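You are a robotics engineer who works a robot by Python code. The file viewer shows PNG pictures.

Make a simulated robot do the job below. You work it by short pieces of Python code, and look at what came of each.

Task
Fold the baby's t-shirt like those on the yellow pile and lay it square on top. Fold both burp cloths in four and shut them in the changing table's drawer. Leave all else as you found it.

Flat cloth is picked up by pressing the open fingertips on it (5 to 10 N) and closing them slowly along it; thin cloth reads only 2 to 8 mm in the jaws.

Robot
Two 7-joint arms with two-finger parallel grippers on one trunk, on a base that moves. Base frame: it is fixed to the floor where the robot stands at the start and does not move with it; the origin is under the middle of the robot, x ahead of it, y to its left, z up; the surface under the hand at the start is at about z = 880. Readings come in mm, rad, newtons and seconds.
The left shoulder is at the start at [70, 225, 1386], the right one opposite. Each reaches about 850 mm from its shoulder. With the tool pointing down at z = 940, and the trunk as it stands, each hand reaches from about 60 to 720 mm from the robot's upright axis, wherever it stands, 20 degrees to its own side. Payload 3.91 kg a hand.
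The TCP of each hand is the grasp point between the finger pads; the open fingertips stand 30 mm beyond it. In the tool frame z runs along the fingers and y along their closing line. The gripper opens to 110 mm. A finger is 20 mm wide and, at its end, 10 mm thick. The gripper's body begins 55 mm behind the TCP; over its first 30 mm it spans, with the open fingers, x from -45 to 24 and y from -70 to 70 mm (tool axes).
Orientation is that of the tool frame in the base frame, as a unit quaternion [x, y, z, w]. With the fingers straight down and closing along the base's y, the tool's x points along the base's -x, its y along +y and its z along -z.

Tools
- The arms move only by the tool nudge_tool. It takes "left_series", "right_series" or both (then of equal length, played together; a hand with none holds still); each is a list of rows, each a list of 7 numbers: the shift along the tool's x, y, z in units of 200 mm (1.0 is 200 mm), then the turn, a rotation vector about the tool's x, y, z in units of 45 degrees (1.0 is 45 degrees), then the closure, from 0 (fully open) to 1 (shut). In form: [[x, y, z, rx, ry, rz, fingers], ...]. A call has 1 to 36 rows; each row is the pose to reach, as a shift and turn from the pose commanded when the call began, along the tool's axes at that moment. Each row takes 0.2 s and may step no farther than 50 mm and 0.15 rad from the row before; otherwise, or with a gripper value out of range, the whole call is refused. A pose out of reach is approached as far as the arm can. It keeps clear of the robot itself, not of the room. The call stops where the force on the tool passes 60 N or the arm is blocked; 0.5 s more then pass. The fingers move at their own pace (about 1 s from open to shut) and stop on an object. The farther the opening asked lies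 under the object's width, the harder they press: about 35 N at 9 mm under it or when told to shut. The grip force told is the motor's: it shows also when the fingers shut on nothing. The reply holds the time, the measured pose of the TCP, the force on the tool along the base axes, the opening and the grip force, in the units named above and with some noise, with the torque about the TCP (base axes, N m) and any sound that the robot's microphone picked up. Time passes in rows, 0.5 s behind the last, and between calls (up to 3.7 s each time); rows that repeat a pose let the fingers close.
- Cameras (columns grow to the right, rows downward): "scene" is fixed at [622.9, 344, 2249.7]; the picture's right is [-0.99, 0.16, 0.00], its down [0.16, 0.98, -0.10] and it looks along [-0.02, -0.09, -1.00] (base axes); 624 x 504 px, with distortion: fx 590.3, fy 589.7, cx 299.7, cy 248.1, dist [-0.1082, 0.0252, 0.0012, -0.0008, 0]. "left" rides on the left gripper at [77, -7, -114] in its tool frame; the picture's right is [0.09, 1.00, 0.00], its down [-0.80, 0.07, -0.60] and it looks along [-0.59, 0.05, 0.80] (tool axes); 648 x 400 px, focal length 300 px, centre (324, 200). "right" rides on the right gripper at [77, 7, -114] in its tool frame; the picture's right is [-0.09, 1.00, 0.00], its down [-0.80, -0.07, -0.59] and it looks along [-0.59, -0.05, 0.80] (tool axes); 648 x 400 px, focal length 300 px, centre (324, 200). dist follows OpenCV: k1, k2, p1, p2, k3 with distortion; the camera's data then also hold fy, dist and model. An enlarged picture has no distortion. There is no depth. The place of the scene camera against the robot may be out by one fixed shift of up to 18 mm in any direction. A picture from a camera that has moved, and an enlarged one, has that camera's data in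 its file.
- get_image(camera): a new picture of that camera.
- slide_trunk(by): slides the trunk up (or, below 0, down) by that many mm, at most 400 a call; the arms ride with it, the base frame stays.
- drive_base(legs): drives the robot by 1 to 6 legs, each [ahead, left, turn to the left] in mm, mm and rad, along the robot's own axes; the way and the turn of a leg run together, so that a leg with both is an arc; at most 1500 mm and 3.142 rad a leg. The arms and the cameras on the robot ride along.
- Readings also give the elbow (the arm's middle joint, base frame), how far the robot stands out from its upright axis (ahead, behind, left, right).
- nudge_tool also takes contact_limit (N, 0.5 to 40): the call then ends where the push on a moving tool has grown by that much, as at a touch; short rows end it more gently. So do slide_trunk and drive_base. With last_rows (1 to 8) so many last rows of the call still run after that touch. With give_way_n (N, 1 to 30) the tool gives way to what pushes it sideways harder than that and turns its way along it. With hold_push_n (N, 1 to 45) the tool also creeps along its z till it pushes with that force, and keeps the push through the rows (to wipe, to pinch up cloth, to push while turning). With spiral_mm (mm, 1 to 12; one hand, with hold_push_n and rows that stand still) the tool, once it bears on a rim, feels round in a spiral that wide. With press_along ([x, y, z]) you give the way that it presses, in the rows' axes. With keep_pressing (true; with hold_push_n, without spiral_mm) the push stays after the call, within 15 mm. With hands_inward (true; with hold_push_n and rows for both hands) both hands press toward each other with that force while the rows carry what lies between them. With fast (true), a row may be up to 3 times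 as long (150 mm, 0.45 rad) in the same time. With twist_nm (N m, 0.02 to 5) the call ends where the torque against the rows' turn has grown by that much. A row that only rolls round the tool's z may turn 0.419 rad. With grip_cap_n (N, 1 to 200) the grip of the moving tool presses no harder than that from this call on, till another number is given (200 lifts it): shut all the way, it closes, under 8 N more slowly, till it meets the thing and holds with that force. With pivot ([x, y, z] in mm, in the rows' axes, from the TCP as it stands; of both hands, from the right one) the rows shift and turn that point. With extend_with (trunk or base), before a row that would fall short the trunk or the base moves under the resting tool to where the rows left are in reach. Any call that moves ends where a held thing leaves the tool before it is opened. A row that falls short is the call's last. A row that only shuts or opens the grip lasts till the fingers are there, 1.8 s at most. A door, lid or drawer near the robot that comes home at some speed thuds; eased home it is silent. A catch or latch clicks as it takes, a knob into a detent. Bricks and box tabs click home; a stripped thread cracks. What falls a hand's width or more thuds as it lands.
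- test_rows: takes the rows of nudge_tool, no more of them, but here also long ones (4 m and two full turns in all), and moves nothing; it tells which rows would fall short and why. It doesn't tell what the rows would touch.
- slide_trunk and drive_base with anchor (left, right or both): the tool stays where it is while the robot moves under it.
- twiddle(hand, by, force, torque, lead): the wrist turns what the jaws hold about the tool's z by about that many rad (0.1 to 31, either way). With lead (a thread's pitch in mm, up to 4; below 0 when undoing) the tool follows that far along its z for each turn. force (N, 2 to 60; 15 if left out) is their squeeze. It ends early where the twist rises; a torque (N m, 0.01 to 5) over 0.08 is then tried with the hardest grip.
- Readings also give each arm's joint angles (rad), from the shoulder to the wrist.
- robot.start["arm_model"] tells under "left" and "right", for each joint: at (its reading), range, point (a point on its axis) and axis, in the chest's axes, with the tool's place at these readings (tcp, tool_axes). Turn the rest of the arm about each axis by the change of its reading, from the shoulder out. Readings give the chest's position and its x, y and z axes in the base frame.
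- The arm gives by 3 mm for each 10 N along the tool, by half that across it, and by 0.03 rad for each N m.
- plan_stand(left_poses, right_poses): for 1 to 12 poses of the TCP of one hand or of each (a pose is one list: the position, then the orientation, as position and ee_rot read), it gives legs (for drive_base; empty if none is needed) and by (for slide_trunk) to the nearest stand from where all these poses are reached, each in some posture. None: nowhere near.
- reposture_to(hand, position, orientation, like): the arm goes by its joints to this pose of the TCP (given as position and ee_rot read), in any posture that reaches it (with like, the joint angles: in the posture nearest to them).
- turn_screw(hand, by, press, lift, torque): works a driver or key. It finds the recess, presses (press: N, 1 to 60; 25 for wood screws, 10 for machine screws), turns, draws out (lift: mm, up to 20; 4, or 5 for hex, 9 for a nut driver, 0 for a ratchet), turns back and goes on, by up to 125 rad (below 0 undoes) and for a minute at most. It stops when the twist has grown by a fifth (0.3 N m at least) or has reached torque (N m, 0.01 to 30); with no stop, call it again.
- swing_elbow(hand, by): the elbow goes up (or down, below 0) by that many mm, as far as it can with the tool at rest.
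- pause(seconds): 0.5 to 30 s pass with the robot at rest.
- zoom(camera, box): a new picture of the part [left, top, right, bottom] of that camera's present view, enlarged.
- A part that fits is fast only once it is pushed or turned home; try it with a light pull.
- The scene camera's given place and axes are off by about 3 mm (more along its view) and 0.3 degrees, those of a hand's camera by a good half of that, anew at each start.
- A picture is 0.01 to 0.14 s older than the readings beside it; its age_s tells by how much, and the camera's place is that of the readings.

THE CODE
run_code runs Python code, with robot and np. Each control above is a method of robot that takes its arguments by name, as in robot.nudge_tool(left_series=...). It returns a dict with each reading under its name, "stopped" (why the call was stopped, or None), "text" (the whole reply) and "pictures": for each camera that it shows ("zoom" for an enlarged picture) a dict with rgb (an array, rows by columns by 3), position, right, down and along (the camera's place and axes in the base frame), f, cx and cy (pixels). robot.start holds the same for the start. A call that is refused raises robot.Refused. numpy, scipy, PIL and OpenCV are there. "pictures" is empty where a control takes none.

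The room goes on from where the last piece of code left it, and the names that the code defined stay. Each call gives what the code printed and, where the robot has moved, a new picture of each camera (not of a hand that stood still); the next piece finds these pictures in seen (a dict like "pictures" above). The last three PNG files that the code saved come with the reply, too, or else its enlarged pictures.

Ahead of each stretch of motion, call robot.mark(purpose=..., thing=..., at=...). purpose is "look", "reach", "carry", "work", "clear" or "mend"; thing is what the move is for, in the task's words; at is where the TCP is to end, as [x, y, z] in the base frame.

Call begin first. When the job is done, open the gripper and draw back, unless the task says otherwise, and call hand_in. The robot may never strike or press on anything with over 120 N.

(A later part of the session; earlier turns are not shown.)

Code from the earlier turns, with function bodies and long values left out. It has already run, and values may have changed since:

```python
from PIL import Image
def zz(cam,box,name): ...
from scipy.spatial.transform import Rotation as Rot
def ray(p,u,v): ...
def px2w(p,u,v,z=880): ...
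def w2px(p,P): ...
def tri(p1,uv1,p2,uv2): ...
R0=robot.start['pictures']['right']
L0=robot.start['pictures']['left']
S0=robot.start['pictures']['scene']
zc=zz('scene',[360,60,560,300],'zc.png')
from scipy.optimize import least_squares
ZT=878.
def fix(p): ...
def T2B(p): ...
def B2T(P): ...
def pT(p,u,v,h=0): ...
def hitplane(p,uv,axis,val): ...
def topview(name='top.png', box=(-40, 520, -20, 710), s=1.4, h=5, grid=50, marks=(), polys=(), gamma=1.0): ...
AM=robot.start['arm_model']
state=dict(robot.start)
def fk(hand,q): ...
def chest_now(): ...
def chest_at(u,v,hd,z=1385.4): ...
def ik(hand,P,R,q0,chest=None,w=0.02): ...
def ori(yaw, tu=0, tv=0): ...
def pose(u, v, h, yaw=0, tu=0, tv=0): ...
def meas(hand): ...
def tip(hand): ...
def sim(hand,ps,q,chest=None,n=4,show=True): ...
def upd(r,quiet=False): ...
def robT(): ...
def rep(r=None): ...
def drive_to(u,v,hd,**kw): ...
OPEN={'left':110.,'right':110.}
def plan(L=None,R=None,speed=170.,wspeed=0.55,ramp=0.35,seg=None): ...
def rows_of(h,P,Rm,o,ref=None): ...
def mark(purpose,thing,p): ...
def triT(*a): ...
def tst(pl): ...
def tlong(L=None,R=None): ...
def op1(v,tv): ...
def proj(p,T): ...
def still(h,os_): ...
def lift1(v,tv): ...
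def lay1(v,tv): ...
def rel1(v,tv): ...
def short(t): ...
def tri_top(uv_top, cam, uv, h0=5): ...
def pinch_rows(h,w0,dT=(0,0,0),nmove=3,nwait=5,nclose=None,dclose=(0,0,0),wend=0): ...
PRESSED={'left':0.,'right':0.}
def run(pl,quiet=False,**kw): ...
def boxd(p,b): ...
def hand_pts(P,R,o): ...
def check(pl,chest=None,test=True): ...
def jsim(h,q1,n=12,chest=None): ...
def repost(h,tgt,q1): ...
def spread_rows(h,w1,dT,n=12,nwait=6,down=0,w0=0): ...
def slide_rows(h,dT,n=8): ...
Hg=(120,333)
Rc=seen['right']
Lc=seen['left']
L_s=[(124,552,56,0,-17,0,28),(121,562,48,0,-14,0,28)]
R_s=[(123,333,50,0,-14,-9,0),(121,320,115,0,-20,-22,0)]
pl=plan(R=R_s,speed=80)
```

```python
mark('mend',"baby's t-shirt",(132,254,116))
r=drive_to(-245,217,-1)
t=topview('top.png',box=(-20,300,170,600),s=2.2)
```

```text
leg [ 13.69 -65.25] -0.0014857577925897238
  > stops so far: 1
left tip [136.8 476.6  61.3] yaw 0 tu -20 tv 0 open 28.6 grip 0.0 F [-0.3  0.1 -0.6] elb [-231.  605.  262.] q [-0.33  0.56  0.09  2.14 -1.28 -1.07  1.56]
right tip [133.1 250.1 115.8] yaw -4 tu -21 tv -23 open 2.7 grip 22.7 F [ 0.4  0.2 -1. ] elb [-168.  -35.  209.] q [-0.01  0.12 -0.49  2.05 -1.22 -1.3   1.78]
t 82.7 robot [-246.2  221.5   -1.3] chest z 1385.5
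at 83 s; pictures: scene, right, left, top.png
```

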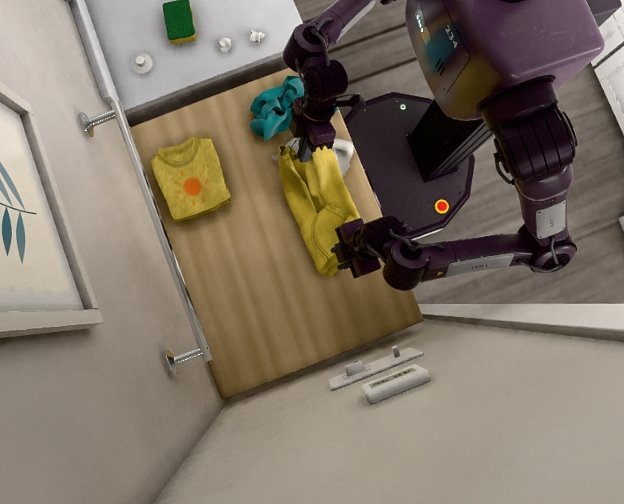

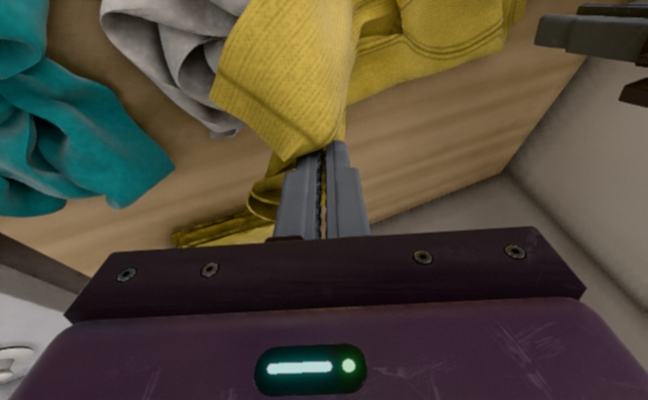

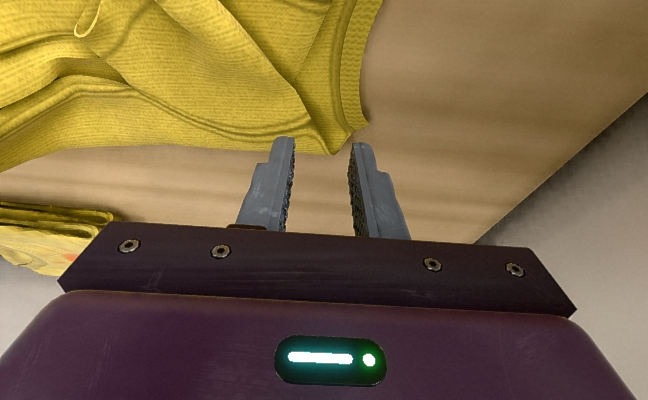

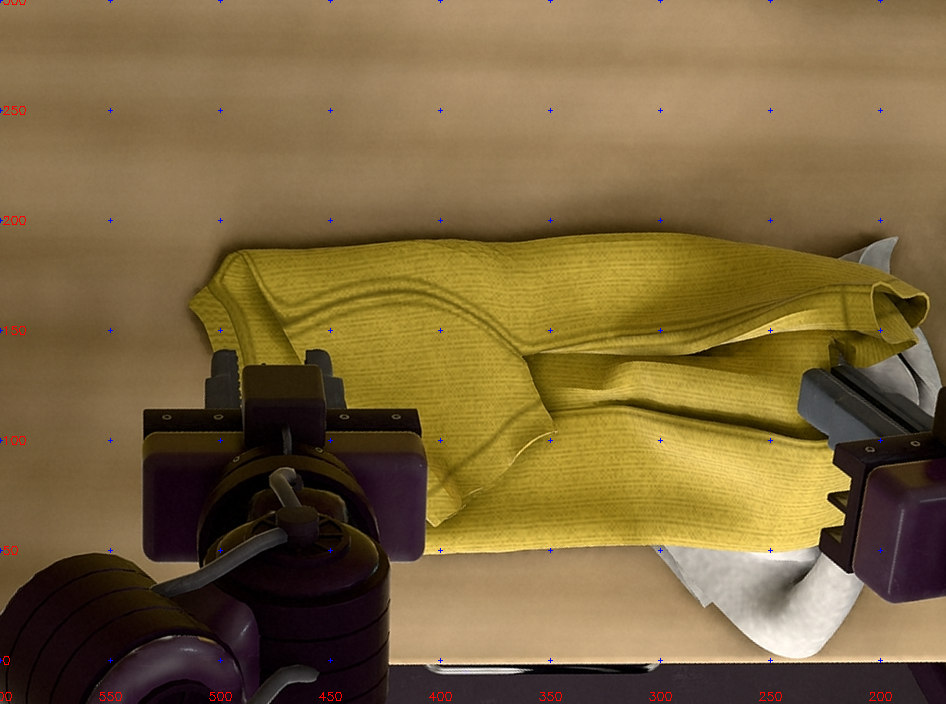

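```python
Lc=seen['left']
for uv in [(368,124),(360,95),(362,60),(371,25),(382,2),(333,155),(303,63)]: print(uv,pT(Lc,*uv,5))
a=zz('left',[260,0,440,170],'a.png')
Cg=(117,481)
pl=plan(L=[(120,481,35,0,-15,1,28),(*Cg,17,0,-12,2,28)],speed=80); check(pl)
```

```text
(368, 124) [158.74 510.39   5.  ]
(360, 95) [135.25 500.3    5.  ]
(362, 60) [111.47 497.08   5.  ]
(371, 25) [ 91.78 498.1    5.  ]
(382, 2) [ 80.5  501.16   5.  ]
(333, 155) [194.18 489.17   5.  ]
(303, 63) [116.93 463.06   5.  ]
{'position': array([ 396.4,  237.7, 1046.9]), 'right': array([-0.28,  0.96, -0.04]), 'down': array([0.52, 0.18, 0.83]), 'along': array([ 0.81,  0.21, -0.55]), 'f': 705.1, 'cx': 262.8, 'cy': 470.6, 'age_s': 0.076} (400, 648, 3)
left 5 rows; err [0. 0.] table 93 {'wallL': (62, 'fore', 4)} end elbow [-218.  598.  257.] q [-0.28  0.55  0.05  1.98 -1.35 -1.02  1.57]
between arms (147, 'hand', 'hand', 0)
every row is in reach
at 83 s; pictures: scene, a.png
```

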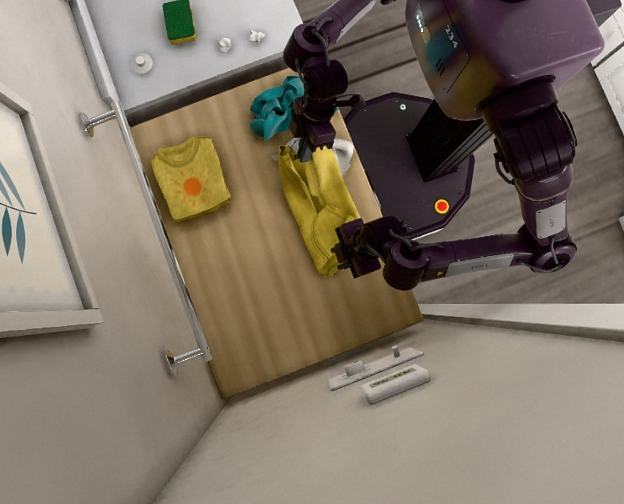

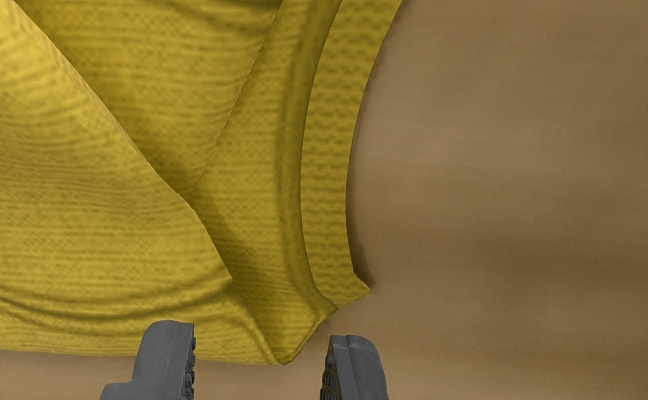

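```python
Cg=(116,479.5)
pl=plan(L=[(121,480,36,0,-15,3,26),(*Cg,18,0,-12,4,26)],speed=80)
if check(pl):
    mark('reach',"baby's t-shirt",(*Cg,4,0,-12,4))
    r=run(pl)
    if not r['stopped']:
        mark('work',"baby's t-shirt",(*Cg,4,0,-12,4))
        r=upd(robot.nudge_tool(left_series=pinch_rows('left',26,(0,0,0),nmove=1,nwait=6,nclose=5),hold_push_n=8))
        OPEN['left']=0.;PRESSED['left']=5.5
        b=zz('left',[200,50,450,230],'b.png')
```

```text
left 5 rows; err [0. 0.] table 92 {'wallL': (60, 'fore', 4), 'switch': (68, 'j5', 2)} end elbow [-221.  599.  258.] q [-0.29  0.55  0.07  1.98 -1.35 -0.98  1.57]
between arms (147, 'hand', 'hand', 0)
every row is in reach
  > left joints allow a turn about the tool's z of: [5.061, -1.571]
  > stops so far: 1
left tip [116.  480.2  17. ] yaw 0 tu -12 tv 4 open 25.5 grip 0.0 F [ 1.6 -1.3  1.7] elb [-210.  636.  281.] q [-0.28  0.7  -0.04  2.   -1.27 -0.89  1.66]
right tip [132.8 252.4 116. ] yaw -4 tu -22 tv -23 open 2.7 grip 22.2 F [ 0.6 -0.  -1.6] elb [-168.  -34.  208.] q [-0.01  0.12 -0.49  2.05 -1.22 -1.3   1.78]
t 85.1 robot [-246.3  221.7   -1.3] chest z 1385.1
  > left joints allow a turn about the tool's z of: [4.887, -2.443]
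  > stops so far: 1
left tip [119.3 478.4   6.4] yaw 0 tu -12 tv 4 open 1.8 grip 34.8 F [ 2.3 -3.4  8.7] elb [-211.  633.  279.] q [-0.27  0.69 -0.06  1.97 -1.21 -0.9   1.6 ]
right tip [132.6 252.  116.1] yaw -4 tu -22 tv -23 open 2.7 grip 22.2 F [ 0.1 -0.3 -1.9] elb [-168.  -34.  208.] q [-0.01  0.12 -0.49  2.05 -1.22 -1.3   1.78]
t 89.1 robot [-246.3  221.7   -1.3] chest z 1385.2
{'position': array([ 394.6,  245.7, 1008.3]), 'right': array([-0.27,  0.96, -0.09]), 'down': array([0.62, 0.24, 0.74]), 'along': array([ 0.73,  0.14, -0.66]), 'f': 666.0, 'cx': 321.8, 'cy': 333.3, 'age_s': 0.1} (400, 648, 3)
at 89 s; pictures: scene, left, b.png
```

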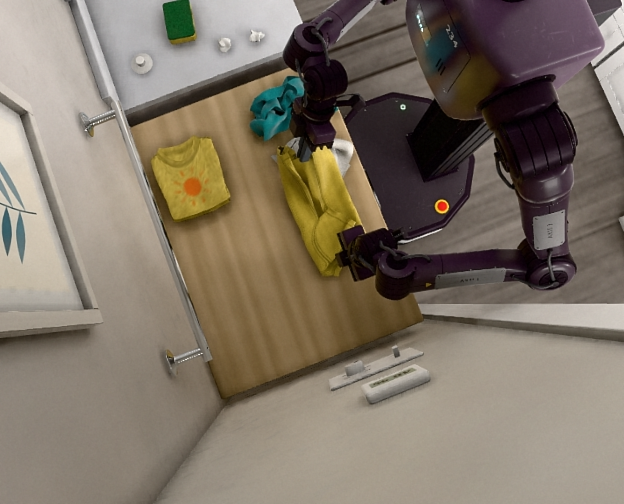

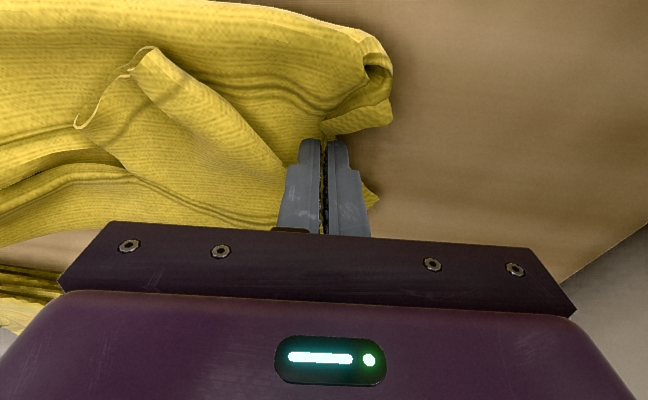

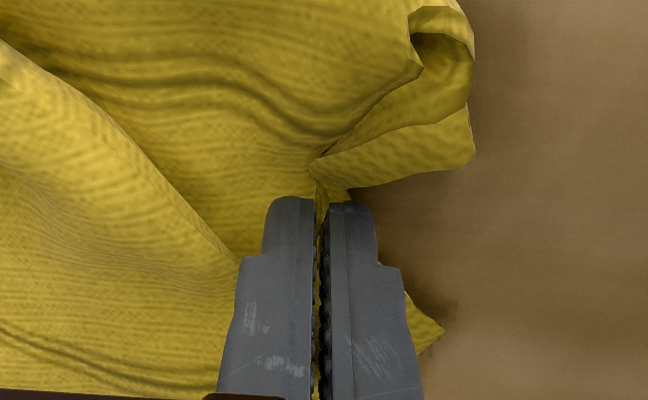

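```python
L_s=[(122,474,55,0,-16,4,0),(128,468,130,0,-22,4,0)]
R_s=[(131,236,125,0,-22,-23,0),(128,214,130,0,-22,-23,0)]
pl=plan(L=L_s,R=R_s,speed=80); check(pl)
ch=chest_at(-222,178,np.radians(-11))
qL=sim('left',[(128,468,130,0,-22,4),],state['left_joint angles'])
qR=sim('right',[(128,214,130,0,-22,-23),],state['right_joint angles'])
for h,q in(('left',qL),('right',qR)):
    p,r,pts,_=fk(h,q); print(h,B2T(ch[0]+ch[1]@(p+30*r[:,2])).round(),[B2T(ch[0]+ch[1]@x).round() for x in pts[[1,3,4,5]]])
sim('left',[(195,345,130,-10,-22,8),(300,385,130,0,-20,15),(386,390,115,0,-20,15),(386,290,148,0,-20,-5),(386,200,130,0,-20,-22),(386,132,72,0,-20,-35)],qL,ch)
sim('right',[(150,95,130,-10,-24,-18),(300,135,125,0,-20,-20),(386,150,48,0,-18,-10),(330,60,130,0,-20,-10)],qR,ch)
```

```text
left 10 rows; err [0. 0.] table 84 {'wallL': (2, 'fore', 9), 'switch': (62, 'j5', 4)} end elbow [-186.  680.  325.] q [-0.22  0.91  0.02  2.33 -1.45 -0.79  2.08]
right 10 rows; err [0. 0.] table 161 {} end elbow [-186.  -31.  208.] q [-0.08  0.1  -0.33  2.14 -1.44 -1.25  1.84]
between arms (162, 'wrist', 'hand', 0)
every row is in reach
left [128. 468. 130.   0. -22.   4.] q [-0.22  0.91  0.02  2.33 -1.45 -0.79  2.08] err 0 0 elb [-186.  680.  325.] j5 [ 51. 533. 389.] wr [ 46. 483. 333.]
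right [128. 214. 130.   0. -22. -23.] q [-0.06  0.13 -0.35  2.14 -1.44 -1.24  1.88] err 0 0 elb [-181.  -40.  208.] j5 [ 64.  57. 320.] wr [ 48. 130. 317.]
left [184. 362. 131.] [array([-116.,  387.,  508.]), array([-89., 625., 325.]), array([119., 440., 390.]), array([105., 391., 334.])]
right [141. 112. 131.] [array([-202.,  -54.,  507.]), array([-206.,  -86.,  208.]), array([ 51., -32., 320.]), array([ 48.,  43., 318.])]
left [195. 345. 130. -10. -22.   8.] q [-0.11  0.9  -0.1   2.3  -1.45 -0.83  2.11] err 0 0 elb [-71. 617. 318.] j5 [129. 424. 386.] wr [113. 375. 332.]
left [300. 385. 130.   0. -20.  15.] q [ 0.09  0.86 -0.02  1.89 -1.39 -0.58  1.94] err 0 0 elb [-36. 603. 314.] j5 [220. 495. 382.] wr [226. 441. 329.]
left [386. 390. 115.   0. -20.  15.] q [ 0.4   0.76 -0.18  1.5  -1.34 -0.61  1.72] err 0 0 elb [ 25. 567. 313.] j5 [299. 503. 361.] wr [312. 446. 314.]
left [386. 290. 148.   0. -20.  -5.] q [ 1.19  0.68 -1.27  1.5  -1.45 -0.63  2.47] err 0 0 elb [143. 515. 423.] j5 [322. 293. 425.] wr [311. 271. 354.]
left [386. 200. 130.   0. -20. -22.] q [ 1.53  0.08 -1.96  1.06 -1.45 -0.31  2.79] err 0 0 elb [180. 335. 489.] j5 [308.  99. 393.] wr [313. 119. 321.]
left [386. 132.  72.   0. -20. -35.] q [ 1.14 -0.38 -1.09  0.11 -0.94 -1.33  1.82] err 0 0 elb [106. 214. 403.] j5 [319.  55. 299.] wr [315.   9. 240.]
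right [150.  95. 130. -10. -24. -18.] q [ 0.23  0.42 -0.58  2.12 -1.45 -1.02  2.25] err 0 0 elb [-145. -179.  240.] j5 [ 78. -38. 350.] wr [ 62.  29. 321.]
right [300. 135. 125.   0. -20. -20.] q [ 0.63  0.16 -0.66  1.46 -1.31 -0.9   1.85] err 0 0 elb [ -22. -125.  277.] j5 [229.  -8. 347.] wr [226.  61. 319.]
right [386. 150.  48.   0. -18. -10.] q [ 0.88 -0.08 -0.88  0.78 -0.9  -0.83  1.48] err 0 0 elb [ 39. -62. 328.] j5 [300.  50. 290.] wr [318. 112. 254.]
right [330.  60. 130.   0. -20. -10.] q [ 0.76  0.21 -0.66  1.36 -1.41 -0.94  1.86] err 0 0 elb [  -0. -145.  303.] j5 [258. -43. 370.] wr [255.  23. 333.]
at 89 s; pictures: scene
```

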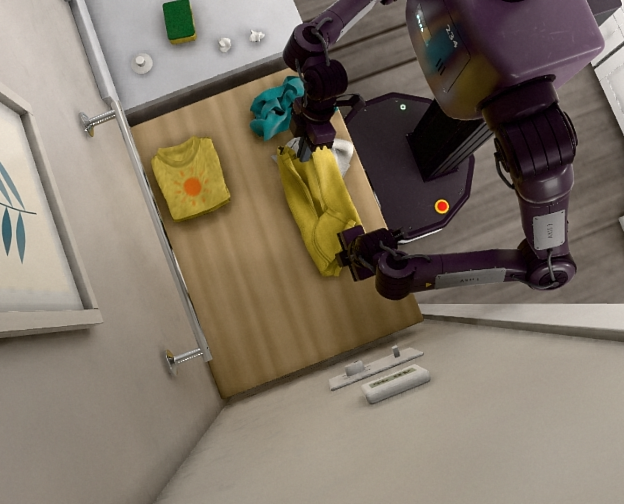

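```python
def ik(hand,P,R,q0,chest=None,w=0.02,elbz=None):
    C,CR=chest or chest_now(); Pc=CR.T@(P-C); Rc=CR.T@R
    rg=np.array(AM[hand]['range']); lo=rg[:,0]+.02; hi=rg[:,1]-.02
    q0=np.clip(np.array(q0,float),lo+1e-4,hi-1e-4)
    def f(q):
        p,r,pts,_=fk(hand,q)
        ex=[0.08*max(0,abs(q[4])-1.2), 0.08*max(0,-0.22-q[1])]
        if elbz is not None: ex.append(((C+CR@pts[3])[2]-ZT-elbz)/300)
        return np.r_[(p-Pc)/100,Rot.from_matrix(r@Rc.T).as_rotvec()*2,w*(q-q0),ex]
    s=least_squares(f,q0,bounds=(lo,hi),xtol=1e-5,ftol=1e-6)
    p,r,pts,_=fk(hand,s.x)
    return s.x,np.linalg.norm(p-Pc),np.degrees(Rot.from_matrix(r@Rc.T).magnitude()),np.array([B2T(C+CR@x) for x in pts])
for ez in (255,240,228,220):
    q=state['left_joint angles']
    for e_ in np.linspace(279,ez,6): q,e,e2,pts=ik('left',*meas('left'),q,elbz=e_)
    print(ez,q,pts[3].round())
    for tu in(-22,-35):
        sim('left',[(119,478,6,0,-12,4),(128,468,130,0,tu,0)],q)
```

```text
255 [-0.29  0.53  0.06  1.95 -1.28 -0.98  1.49] [-223.  597.  255.]
left [119. 478.   6.   0. -12.   4.] q [-0.26  0.71 -0.09  1.96 -1.2  -0.89  1.62] err 0 0 elb [-206.  637.  281.] j5 [ 67. 555. 263.] wr [ 73. 493. 221.]
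left [128. 468. 130.   0. -22.   0.] q [ 0.16  1.24 -0.5   2.36 -1.26 -0.75  2.31] err 0 0 elb [-131.  721.  404.] j5 [ 57. 506. 398.] wr [ 46. 468. 334.]
left [119. 478.   6.   0. -12.   4.] q [-0.26  0.71 -0.09  1.96 -1.2  -0.89  1.62] err 0 0 elb [-206.  637.  281.] j5 [ 67. 555. 263.] wr [ 73. 493. 221.]
left [128. 468. 130.   0. -35.   0.] q [-0.73  0.88  0.13  2.45 -0.55 -0.97  1.32] err 0 0 elb [-278.  676.  353.] j5 [-35. 528. 336.] wr [  2. 468. 310.]
240 [-0.3   0.41  0.14  1.94 -1.33 -1.06  1.4 ] [-230.  566.  240.]
left [119. 478.   6.   0. -12.   4.] q [-0.26  0.71 -0.08  1.96 -1.2  -0.89  1.61] err 0 0 elb [-207.  636.  281.] j5 [ 66. 555. 263.] wr [ 73. 493. 221.]
left [128. 468. 130.   0. -22.   0.] q [ 0.16  1.24 -0.5   2.36 -1.26 -0.75  2.31] err 0 0 elb [-131.  721.  404.] j5 [ 57. 506. 398.] wr [ 46. 468. 334.]
left [119. 478.   6.   0. -12.   4.] q [-0.26  0.71 -0.08  1.96 -1.2  -0.89  1.61] err 0 0 elb [-207.  636.  281.] j5 [ 66. 555. 263.] wr [ 73. 493. 221.]
left [128. 468. 130.   0. -35.   0.] q [-0.73  0.87  0.13  2.45 -0.55 -0.97  1.32] err 0 0 elb [-279.  675.  352.] j5 [-35. 528. 336.] wr [  2. 468. 310.]
228 [-0.3   0.29  0.22  1.94 -1.36 -1.13  1.31] [-234.  534.  228.]
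left [119. 478.   6.   0. -12.   4.] q [-0.26  0.7  -0.08  1.96 -1.21 -0.89  1.61] err 0 0 elb [-207.  635.  280.] j5 [ 66. 555. 263.] wr [ 73. 493. 221.]
left [128. 468. 130.   0. -22.   0.] q [ 0.16  1.24 -0.5   2.36 -1.26 -0.75  2.31] err 0 0 elb [-131.  721.  404.] j5 [ 57. 506. 398.] wr [ 46. 468. 334.]
left [119. 478.   6.   0. -12.   4.] q [-0.26  0.7  -0.08  1.96 -1.21 -0.89  1.61] err 0 0 elb [-207.  635.  280.] j5 [ 66. 555. 263.] wr [ 73. 493. 221.]
left [128. 468. 130.   0. -35.   0.] q [-0.73  0.87  0.13  2.45 -0.55 -0.98  1.32] err 0 0 elb [-280.  674.  351.] j5 [-35. 528. 336.] wr [  2. 468. 310.]
220 [-0.29  0.18  0.3   1.93 -1.38 -1.2   1.21] [-236.  504.  220.]
left [119. 478.   6.   0. -12.   4.] q [-0.26  0.7  -0.08  1.96 -1.21 -0.9   1.61] err 0 0 elb [-208.  634.  279.] j5 [ 66. 555. 263.] wr [ 73. 493. 221.]
left [128. 468. 130.   0. -22.   0.] q [ 0.16  1.24 -0.5   2.36 -1.26 -0.75  2.31] err 0 0 elb [-131.  721.  404.] j5 [ 57. 506. 398.] wr [ 46. 468. 334.]
left [119. 478.   6.   0. -12.   4.] q [-0.26  0.7  -0.08  1.96 -1.21 -0.9   1.61] err 0 0 elb [-208.  634.  279.] j5 [ 66. 555. 263.] wr [ 73. 493. 221.]
left [128. 468. 130.   0. -35.   0.] q [-0.73  0.86  0.13  2.45 -0.55 -0.98  1.31] err 0 0 elb [-281.  673.  350.] j5 [-35. 528. 336.] wr [  2. 468. 310.]
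at 89 s; pictures: none, as the robot has not moved
```

```python
L_s=[(119,474,50,0,-27,2,0),(124,466,125,0,-42,0,0)]
R_s=[(131,238,125,0,-22,-23,0),(128,212,132,0,-24,-23,0)]
pl=plan(L=L_s,R=R_s,speed=80); check(pl)
qL=sim('left',[(119,478,6,0,-12,4)]+[x[:6] for x in L_s],state['left_joint angles'])
qR=sim('right',[x[:6] for x in R_s],state['right_joint angles'])
ch=chest_at(-235,130,np.radians(-8))
for h,q in(('left',qL),('right',qR)):
    p,r,pts,_=fk(h,q); print(h,B2T(ch[0]+ch[1]@(p+30*r[:,2])).round(),[B2T(ch[0]+ch[1]@x).round() for x in pts[[1,3,4,5]]])
sim('left',[(165,322,125,-7,-42,5),(300,385,130,0,-30,15),(386,390,115,0,-20,15),(386,290,148,0,-20,-5),(386,200,130,0,-20,-22),(386,132,72,0,-20,-35)],qL,ch)
sim('right',[(134,71,130,-7,-26,-20),(300,135,125,0,-20,-20),(386,150,48,0,-18,-10),(300,20,130,0,-20,-10)],qR,ch)
```

```text
left 10 rows; err [0. 0.] table 83 {'wallL': (35, 'fore', 0)} end elbow [-292.  686.  381.] q [-0.89  0.94 -0.05  2.46  0.16 -0.86  0.83]
right 10 rows; err [0. 0.] table 161 {} end elbow [-209.  -43.  210.] q [-0.15  0.14 -0.34  2.19 -1.2  -1.25  1.62]
between arms (161, 'hand', 'hand', 2)
every row is in reach
left [119. 478.   6.   0. -12.   4.] q [-0.26  0.71 -0.09  1.96 -1.2  -0.89  1.62] err 0 0 elb [-206.  638.  282.] j5 [ 67. 555. 263.] wr [ 73. 493. 221.]
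left [119. 474.  50.   0. -27.   2.] q [-0.61  0.86 -0.04  2.23 -0.57 -0.89  1.31] err 0 0 elb [-262.  671.  336.] j5 [-15. 539. 279.] wr [ 19. 481. 246.]
left [124. 466. 125.   0. -42.   0.] q [-0.89  0.97 -0.06  2.46  0.17 -0.86  0.85] err 0 0 elb [-286.  692.  385.] j5 [-84. 509. 300.] wr [-23. 466. 288.]
right [131. 238. 125.   0. -22. -23.] q [-0.08  0.12 -0.43  2.11 -1.2  -1.28  1.69] err 0 0 elb [-186.  -35.  208.] j5 [ 57.  80. 306.] wr [ 51. 154. 312.]
right [128. 212. 132.   0. -24. -23.] q [-0.15  0.15 -0.35  2.19 -1.2  -1.25  1.64] err 0 0 elb [-206.  -45.  210.] j5 [ 42.  54. 311.] wr [ 41. 129. 316.]
left [157. 334. 126.] [array([-140.,  345.,  508.]), array([-224.,  606.,  386.]), array([-44., 401., 301.]), array([ 11., 351., 289.])]
right [131.  81. 133.] [array([-202., -101.,  507.]), array([-231., -134.,  210.]), array([ 27., -66., 311.]), array([ 35.,   9., 317.])]
left [165. 322. 125.  -7. -42.   5.] q [-0.79  0.94 -0.15  2.44  0.2  -0.9   0.8 ] err 0 0 elb [-218.  599.  367.] j5 [-38. 389. 295.] wr [ 18. 340. 288.]
left [300. 385. 130.   0. -30.  15.] q [-0.1   0.96  0.03  1.92 -1.05 -0.5   1.7 ] err 0 0 elb [-102.  589.  336.] j5 [165. 491. 362.] wr [191. 439. 313.]
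left [386. 390. 115.   0. -20.  15.] q [ 0.58  0.88 -0.46  1.38 -1.24 -0.41  1.68] err 0 0 elb [ 14. 551. 353.] j5 [293. 492. 370.] wr [312. 446. 314.]
left [386. 290. 148.   0. -20.  -5.] q [ 1.34  0.73 -1.5   1.47 -1.3  -0.48  2.38] err 0 0 elb [116. 495. 457.] j5 [311. 289. 427.] wr [311. 271. 354.]
left [386. 200. 130.   0. -20. -22.] q [ 1.69  0.04 -2.28  1.14 -1.24 -0.05  2.85] err 0 0 elb [156. 299. 532.] j5 [291.  93. 388.] wr [313. 119. 321.]
left [386. 132.  72.   0. -20. -35.] q [ 1.17 -0.37 -1.24  0.09 -1.07 -1.18  1.91] err 0 0 elb [ 94. 186. 407.] j5 [321.  44. 306.] wr [315.   9. 240.]
right [134.  71. 130.  -7. -26. -20.] q [-0.24 -0.02 -0.21  2.19 -1.2  -1.31  1.41] err 0 0 elb [-253.  -82.  212.] j5 [ 19. -72. 300.] wr [ 40.  -2. 315.]
right [300. 135. 125.   0. -20. -20.] q [ 0.36 -0.2  -0.27  1.46 -1.03 -1.34  1.23] err 0 0 elb [-73. -54. 240.] j5 [202.  -8. 302.] wr [226.  61. 319.]
right [386. 150.  48.   0. -18. -10.] q [ 0.75 -0.2  -0.6   0.77 -0.58 -1.06  1.05] err 0 0 elb [ 17. -59. 306.] j5 [278.  51. 269.] wr [318. 112. 254.]
right [300.  20. 130.   0. -20. -10.] q [ 0.32 -0.21 -0.03  1.58 -1.11 -1.57  1.03] err 0 0 elb [-84. -52. 235.] j5 [191. -80. 310.] wr [225. -17. 333.]
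at 89 s; pictures: scene
```

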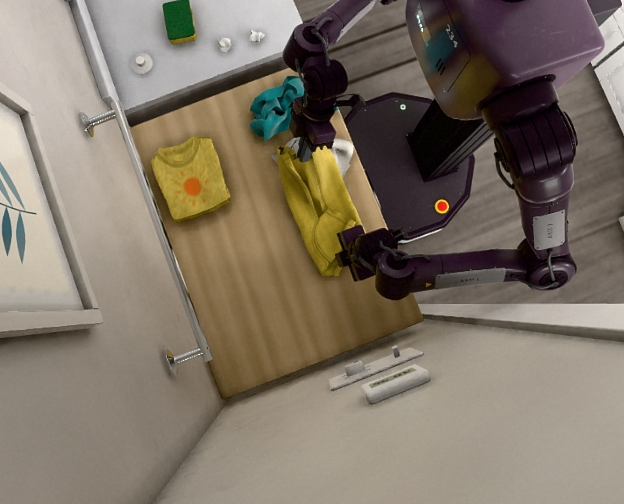

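```python
Image.fromarray(np.vstack([np.array(Image.fromarray(L0['rgb'][60:220,0:240]).resize((960,640),Image.LANCZOS))])).save('a.png')
Image.fromarray(np.array(Image.fromarray(R0['rgb'][50:250,0:290]).resize((1160,800),Image.LANCZOS))).save('b.png')
print(triT(L0,(146,96.5),R0,(230,71)), triT(L0,(97,130),R0,(205,99)))
print('door handle',triT(L0,(88,102),R0,(183,80)),triT(L0,(53,106),R0,(152,91)))
Zc=fix(zc)
for z in (150,300):
    print(z,[np.linalg.norm(px2w(Zc,*uv,z)[:2]-np.array([5,-1.7])).round() for uv in [(135,245),(145,320),(215,388),(270,403),(315,92),(385,115),(455,255)]])
```

```text
(array([  23.8,  -43.2, -774.9]), np.float64(2.4)) (array([  27.9,  -42.5, -506.8]), np.float64(1.5))
door handle (array([  -9.8, -144.3, -652.7]), np.float64(2.3)) (array([ -10.3, -247.7, -646.5]), np.float64(0.5))
150 [np.float64(264.0), np.float64(275.0), np.float64(271.0), np.float64(268.0), np.float64(305.0), np.float64(318.0), np.float64(306.0)]
300 [np.float64(284.0), np.float64(304.0), np.float64(299.0), np.float64(287.0), np.float64(245.0), np.float64(246.0), np.float64(248.0)]
at 89 s; pictures: a.png, b.png
```

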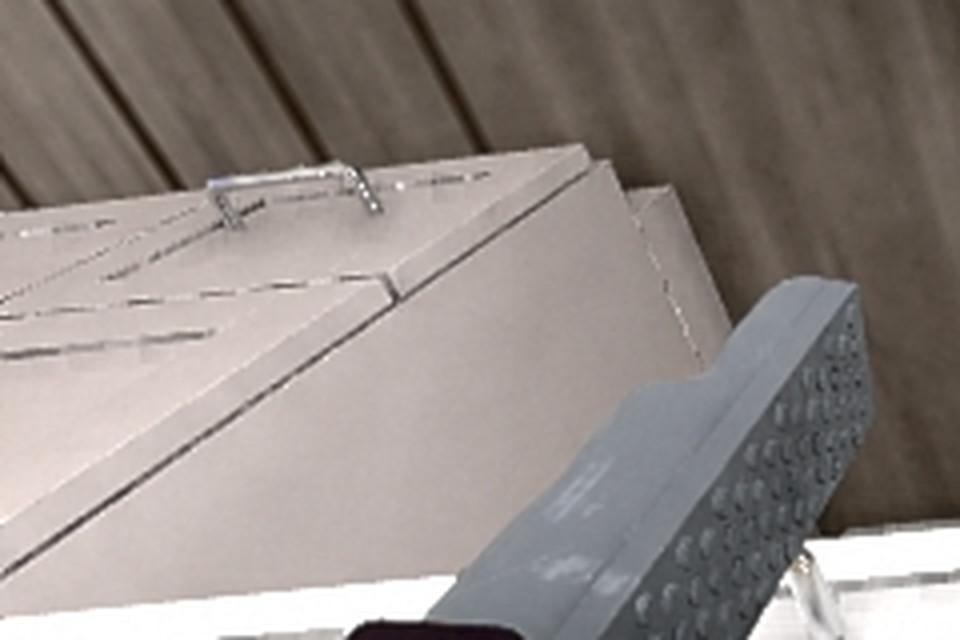

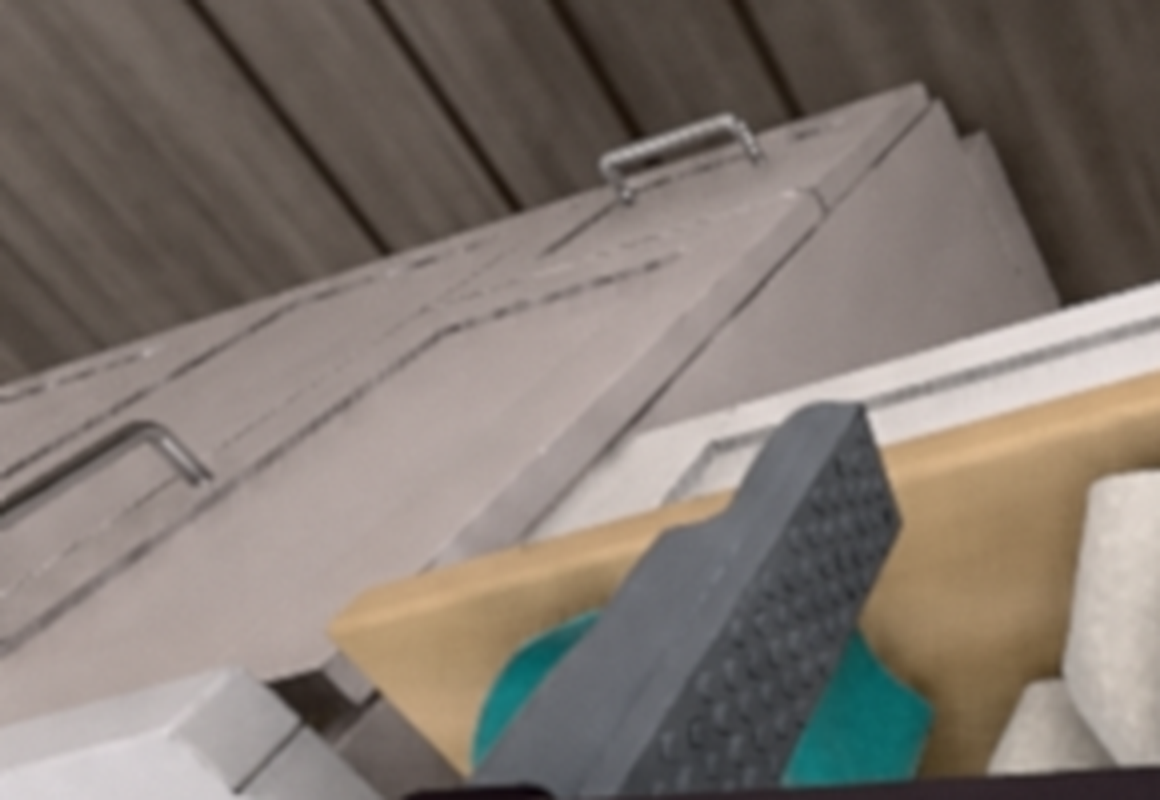

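```python
L_s=[(118,473,50,0,-28,1,0),(124,464,122,0,-42,0,0)]
R_s=[(131,238,125,0,-22,-23,0),(128,210,134,0,-24,-23,0)]
pl=plan(L=L_s,R=R_s,speed=90)
if check(pl):
    mark('carry',"baby's t-shirt",(386,150,48,0,-18,-10))
    r=run(pl)
    t=topview('top.png',box=(-20,300,120,550),s=2.2,h=80)
```

```text
left 9 rows; err [0. 0.] table 83 {'wallL': (35, 'fore', 0)} end elbow [-281.  694.  385.] q [-0.87  0.99 -0.1   2.45  0.21 -0.86  0.84]
right 9 rows; err [0. 0.] table 161 {} end elbow [-220.  -24.  210.] q [-0.19  0.08 -0.3   2.2  -1.2  -1.28  1.55]
between arms (158, 'hand', 'hand', 2)
every row is in reach
  > left joints allow a turn about the tool's z of: [4.189, -2.967]
  > right joints allow a turn about the tool's z of: [2.967, -6.109]
  > stops so far: 1
left tip [123.6 464.6 123.9] yaw 0 tu -42 tv -0 open 1.8 grip 34.9 F [ 1.1  0.3 -1.5] elb [-278.  697.  388.] q [-0.87  1.   -0.12  2.46  0.25 -0.87  0.83]
right tip [128.  208.8 134.1] yaw -5 tu -25 tv -24 open 2.7 grip 22.5 F [ 0.2 -0.4 -1.2] elb [-193.  -57.  212.] q [-0.1   0.19 -0.36  2.2  -1.31 -1.22  1.78]
t 92.2 robot [-246.3  221.7   -1.3] chest z 1386.0
at 92 s; pictures: scene, right, left, top.png
```

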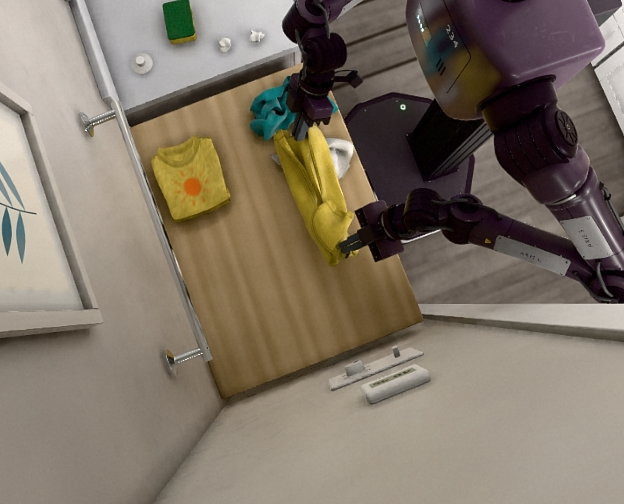

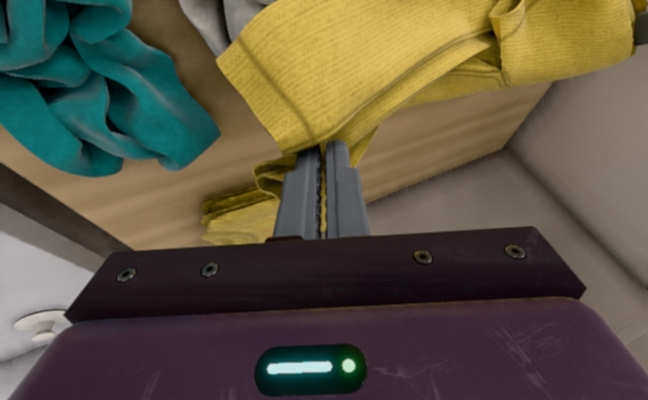

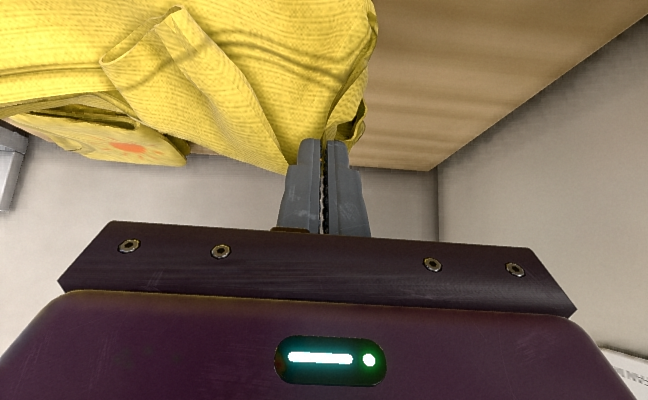

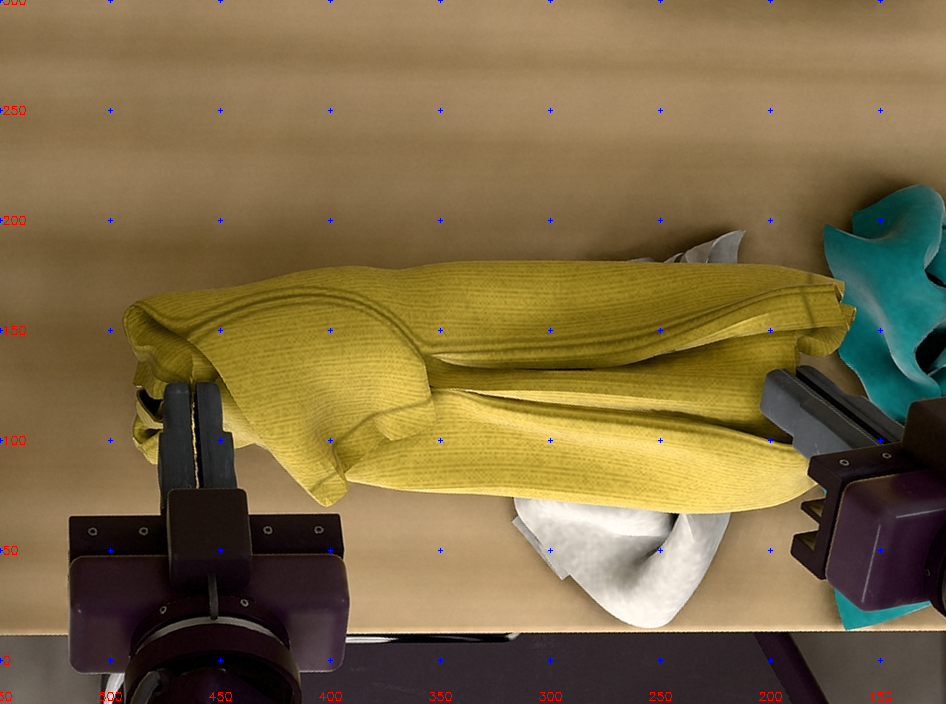

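```python
Rc=seen['right'];Lc=seen['left']
for uv in [(385,122),(410,103),(450,98),(500,90),(560,82),(620,65)]: print('far edge',uv,hitplane(Rc,uv,0,181))
S=fix(S0)
print('teal top',tri_top((190,152),Rc,(220,133)), tri_top((200,40),Rc,(45,150)))
a=zz('scene',[260,110,380,280],'a.png')
```

```text
far edge (385, 122) [181.   287.62  82.31]
far edge (410, 103) [181.   318.64  71.61]
far edge (450, 98) [181.   353.94  80.6 ]
far edge (500, 90) [181.   400.87  90.33]
far edge (560, 82) [181.   458.01 104.19]
far edge (620, 65) [181.   528.95 109.3 ]
teal top (array([190.9, 159.3,  28.4]), np.float64(1.2)) (array([197.7,  25.1, -20.9]), np.float64(10.2))
{'position': array([ 622.9,  344. , 2249.7]), 'right': array([-0.99,  0.16,  0.  ]), 'down': array([ 0.16,  0.98, -0.1 ]), 'along': array([-0.02, -0.09, -1.  ]), 'f': 1732.1, 'cx': 251.7, 'cy': 409.2, 'age_s': 0.097} (503, 624, 3)
at 92 s; pictures: a.png
```

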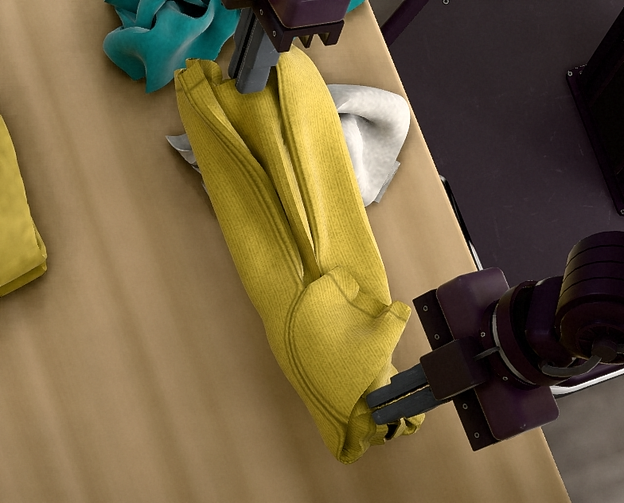

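```python
mark('carry',"baby's t-shirt",(386,150,48,0,-18,-10))
r=drive_to(-232,135,-11)
```

```text
leg [ 23.48 -84.82] -0.17001868299202266
  > stops so far: 1
left tip [174.3 308.8 124.3] yaw -10 tu -42 tv 8 open 1.8 grip 35.3 F [ 2.2 -1.5 -0.6] elb [-182.  607.  388.] q [-0.87  1.   -0.12  2.46  0.26 -0.87  0.82]
right tip [135.3  56.2 133.5] yaw -15 tu -29 tv -20 open 2.7 grip 22.6 F [ 0.  -0.8 -0.9] elb [-228. -154.  213.] q [-0.1   0.2  -0.37  2.2  -1.28 -1.21  1.77]
t 94.1 robot [-231.2  131.7  -10.9] chest z 1386.0
at 94 s; pictures: scene, right, left
```

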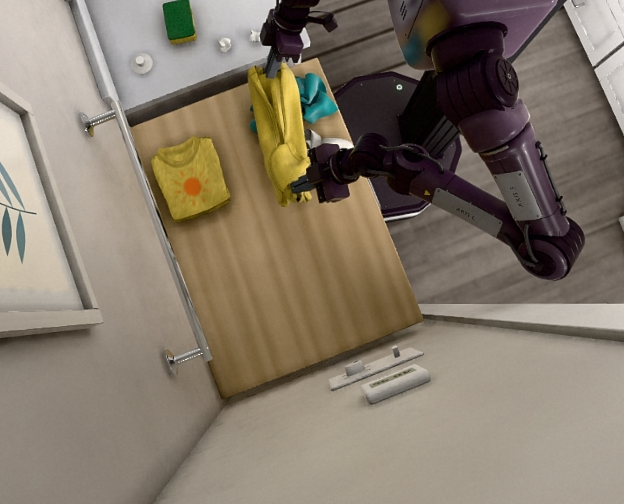

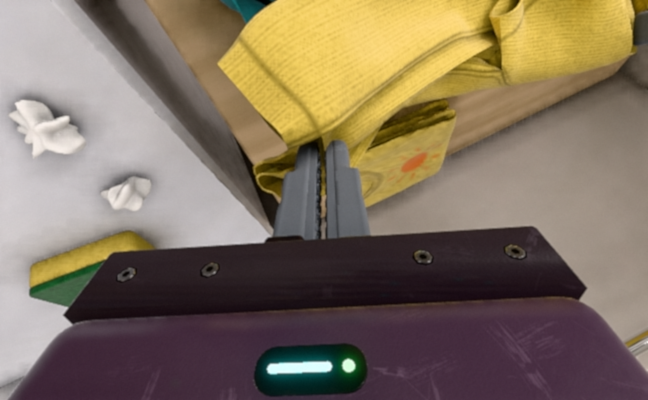

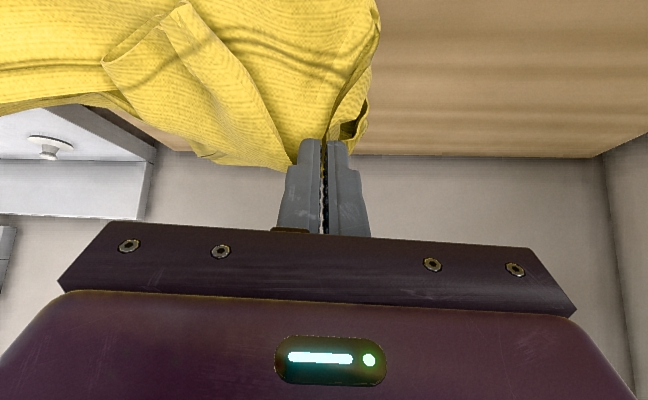

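```python
Rc=seen['right'];S=fix(S0)
print('sun',tri_top((391,197.5),Rc,(414,163)))
for p in [(312,100),(463,100),(346,79),(435,79),(316,252),(459,256),(390,261)]:
    print(p,pT(S,*w2px(S,T2B([*p,5]))[0],36).round())
R_s=[(270,130,135,-6,-24,-20,0),(378,183,112,0,-18,-18,0),(388,172,64,0,-15,-15,0),(388,149,47,0,-14,-12,0)]
L_s=[(285,385,128,-4,-33,10,0),(378,440,112,0,-21,12,0),(386,432,88,0,-18,12,0),(386,408,85,0,-18,12,0)]
pl=plan(L=L_s,R=R_s,speed=120,seg=[None,None,.7,.6]); ok=check(pl)
```

```text
sun (array([387.4, 206.2,  36.8]), np.float64(1.4))
(312, 100) [311. 110.  36.]
(463, 100) [458. 110.  36.]
(346, 79) [344.  90.  36.]
(435, 79) [431.  90.  36.]
(316, 252) [315. 259.  36.]
(459, 256) [454. 263.  36.]
(390, 261) [387. 267.  36.]
left 20 rows; err [0. 0.] table 145 {'wallL': (21, 'arm', 6), 'rail': (69, 'j5', 18), 'switch': (57, 'fore', 12)} end elbow [ 21. 552. 353.] q [ 0.46  0.94 -0.4   1.37 -1.2  -0.42  1.65]
right 20 rows; err [0. 0.] table 110 {'rail': (65, 'wrist', 12)} end elbow [ 47. -55. 353.] q [ 0.94 -0.29 -0.71  0.47 -0.78 -0.87  1.25]
between arms (176, 'hand', 'hand', 0)
every row is in reach
at 95 s; pictures: scene
```

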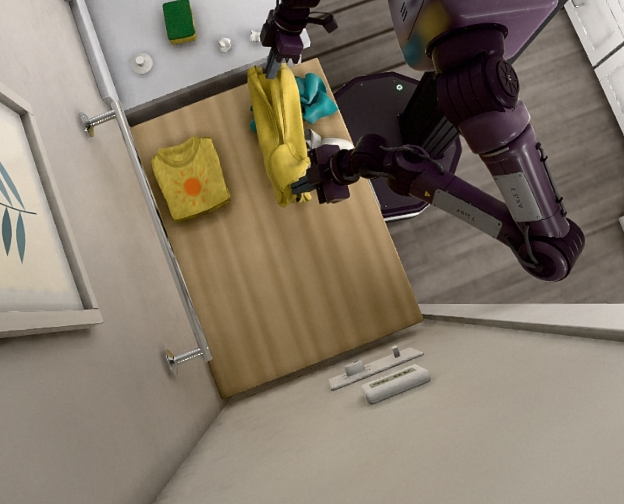

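```python
R_s=[(275,85,138,-8,-25,-20,0),(372,150,130,0,-20,-18,0),(390,182,100,0,-18,-17,0),(391,172,62,0,-17,-15,0),(391,149,47,0,-16,-13,0)]
L_s=[(300,338,132,-6,-35,0,0),(372,405,128,0,-24,4,0),(386,438,105,0,-21,8,0),(386,432,86,0,-19,10,0),(386,408,84,0,-19,10,0)]
pl=plan(L=L_s,R=R_s,speed=120,seg=[None,None,.5,.6,.6]); ok=check(pl)
```

```text
left 22 rows; err [0. 0.] table 145 {'wallL': (49, 'arm', 0), 'switch': (63, 'fore', 14)} end elbow [ 17. 549. 346.] q [ 0.42  0.92 -0.36  1.4  -1.2  -0.48  1.64]
right 22 rows; err [0.1 0. ] table 107 {'rail': (60, 'wrist', 13)} end elbow [ 44. -64. 346.] q [ 0.92 -0.25 -0.76  0.53 -0.78 -0.83  1.29]
between arms (167, 'hand', 'hand', 6)
every row is in reach
at 95 s; pictures: scene
```

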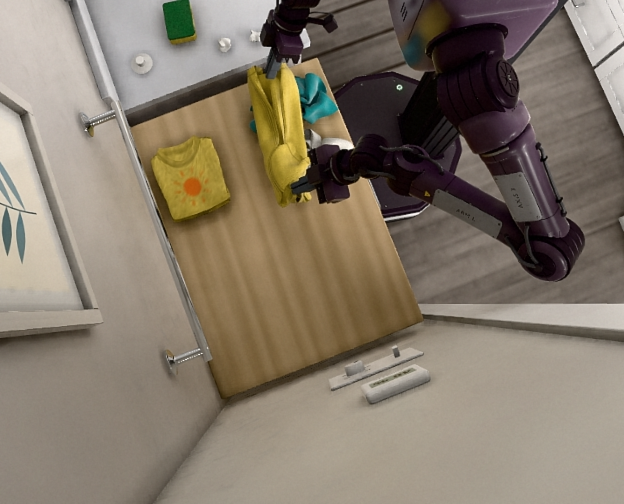

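```python
mark('carry',"baby's t-shirt",R_s[-1])
r=run(pl)
t=topview('top.png',box=(200,500,40,480),s=2.2,h=40)
```

```text
> left joints allow a turn about the tool's z of: [4.887, -5.934]
  > right joints allow a turn about the tool's z of: [0.349, -5.934]
  > stops so far: 1
left tip [386.4 410.4  83.5] yaw 2 tu -19 tv 10 open 1.8 grip 35.3 F [ 1.5 -1.2  0. ] elb [  7. 524. 309.] q [ 0.33  0.76 -0.08  1.4  -1.31 -0.67  1.53]
right tip [392.1 152.7  48.4] yaw -2 tu -17 tv -14 open 2.7 grip 22.1 F [0.4 3.6 2.7] elb [ 33. -65. 330.] q [ 0.85 -0.24 -0.67  0.64 -0.74 -0.92  1.21]
t 99.3 robot [-231.3  132.   -10.9] chest z 1386.6
at 99 s; pictures: scene, right, left, top.png
```

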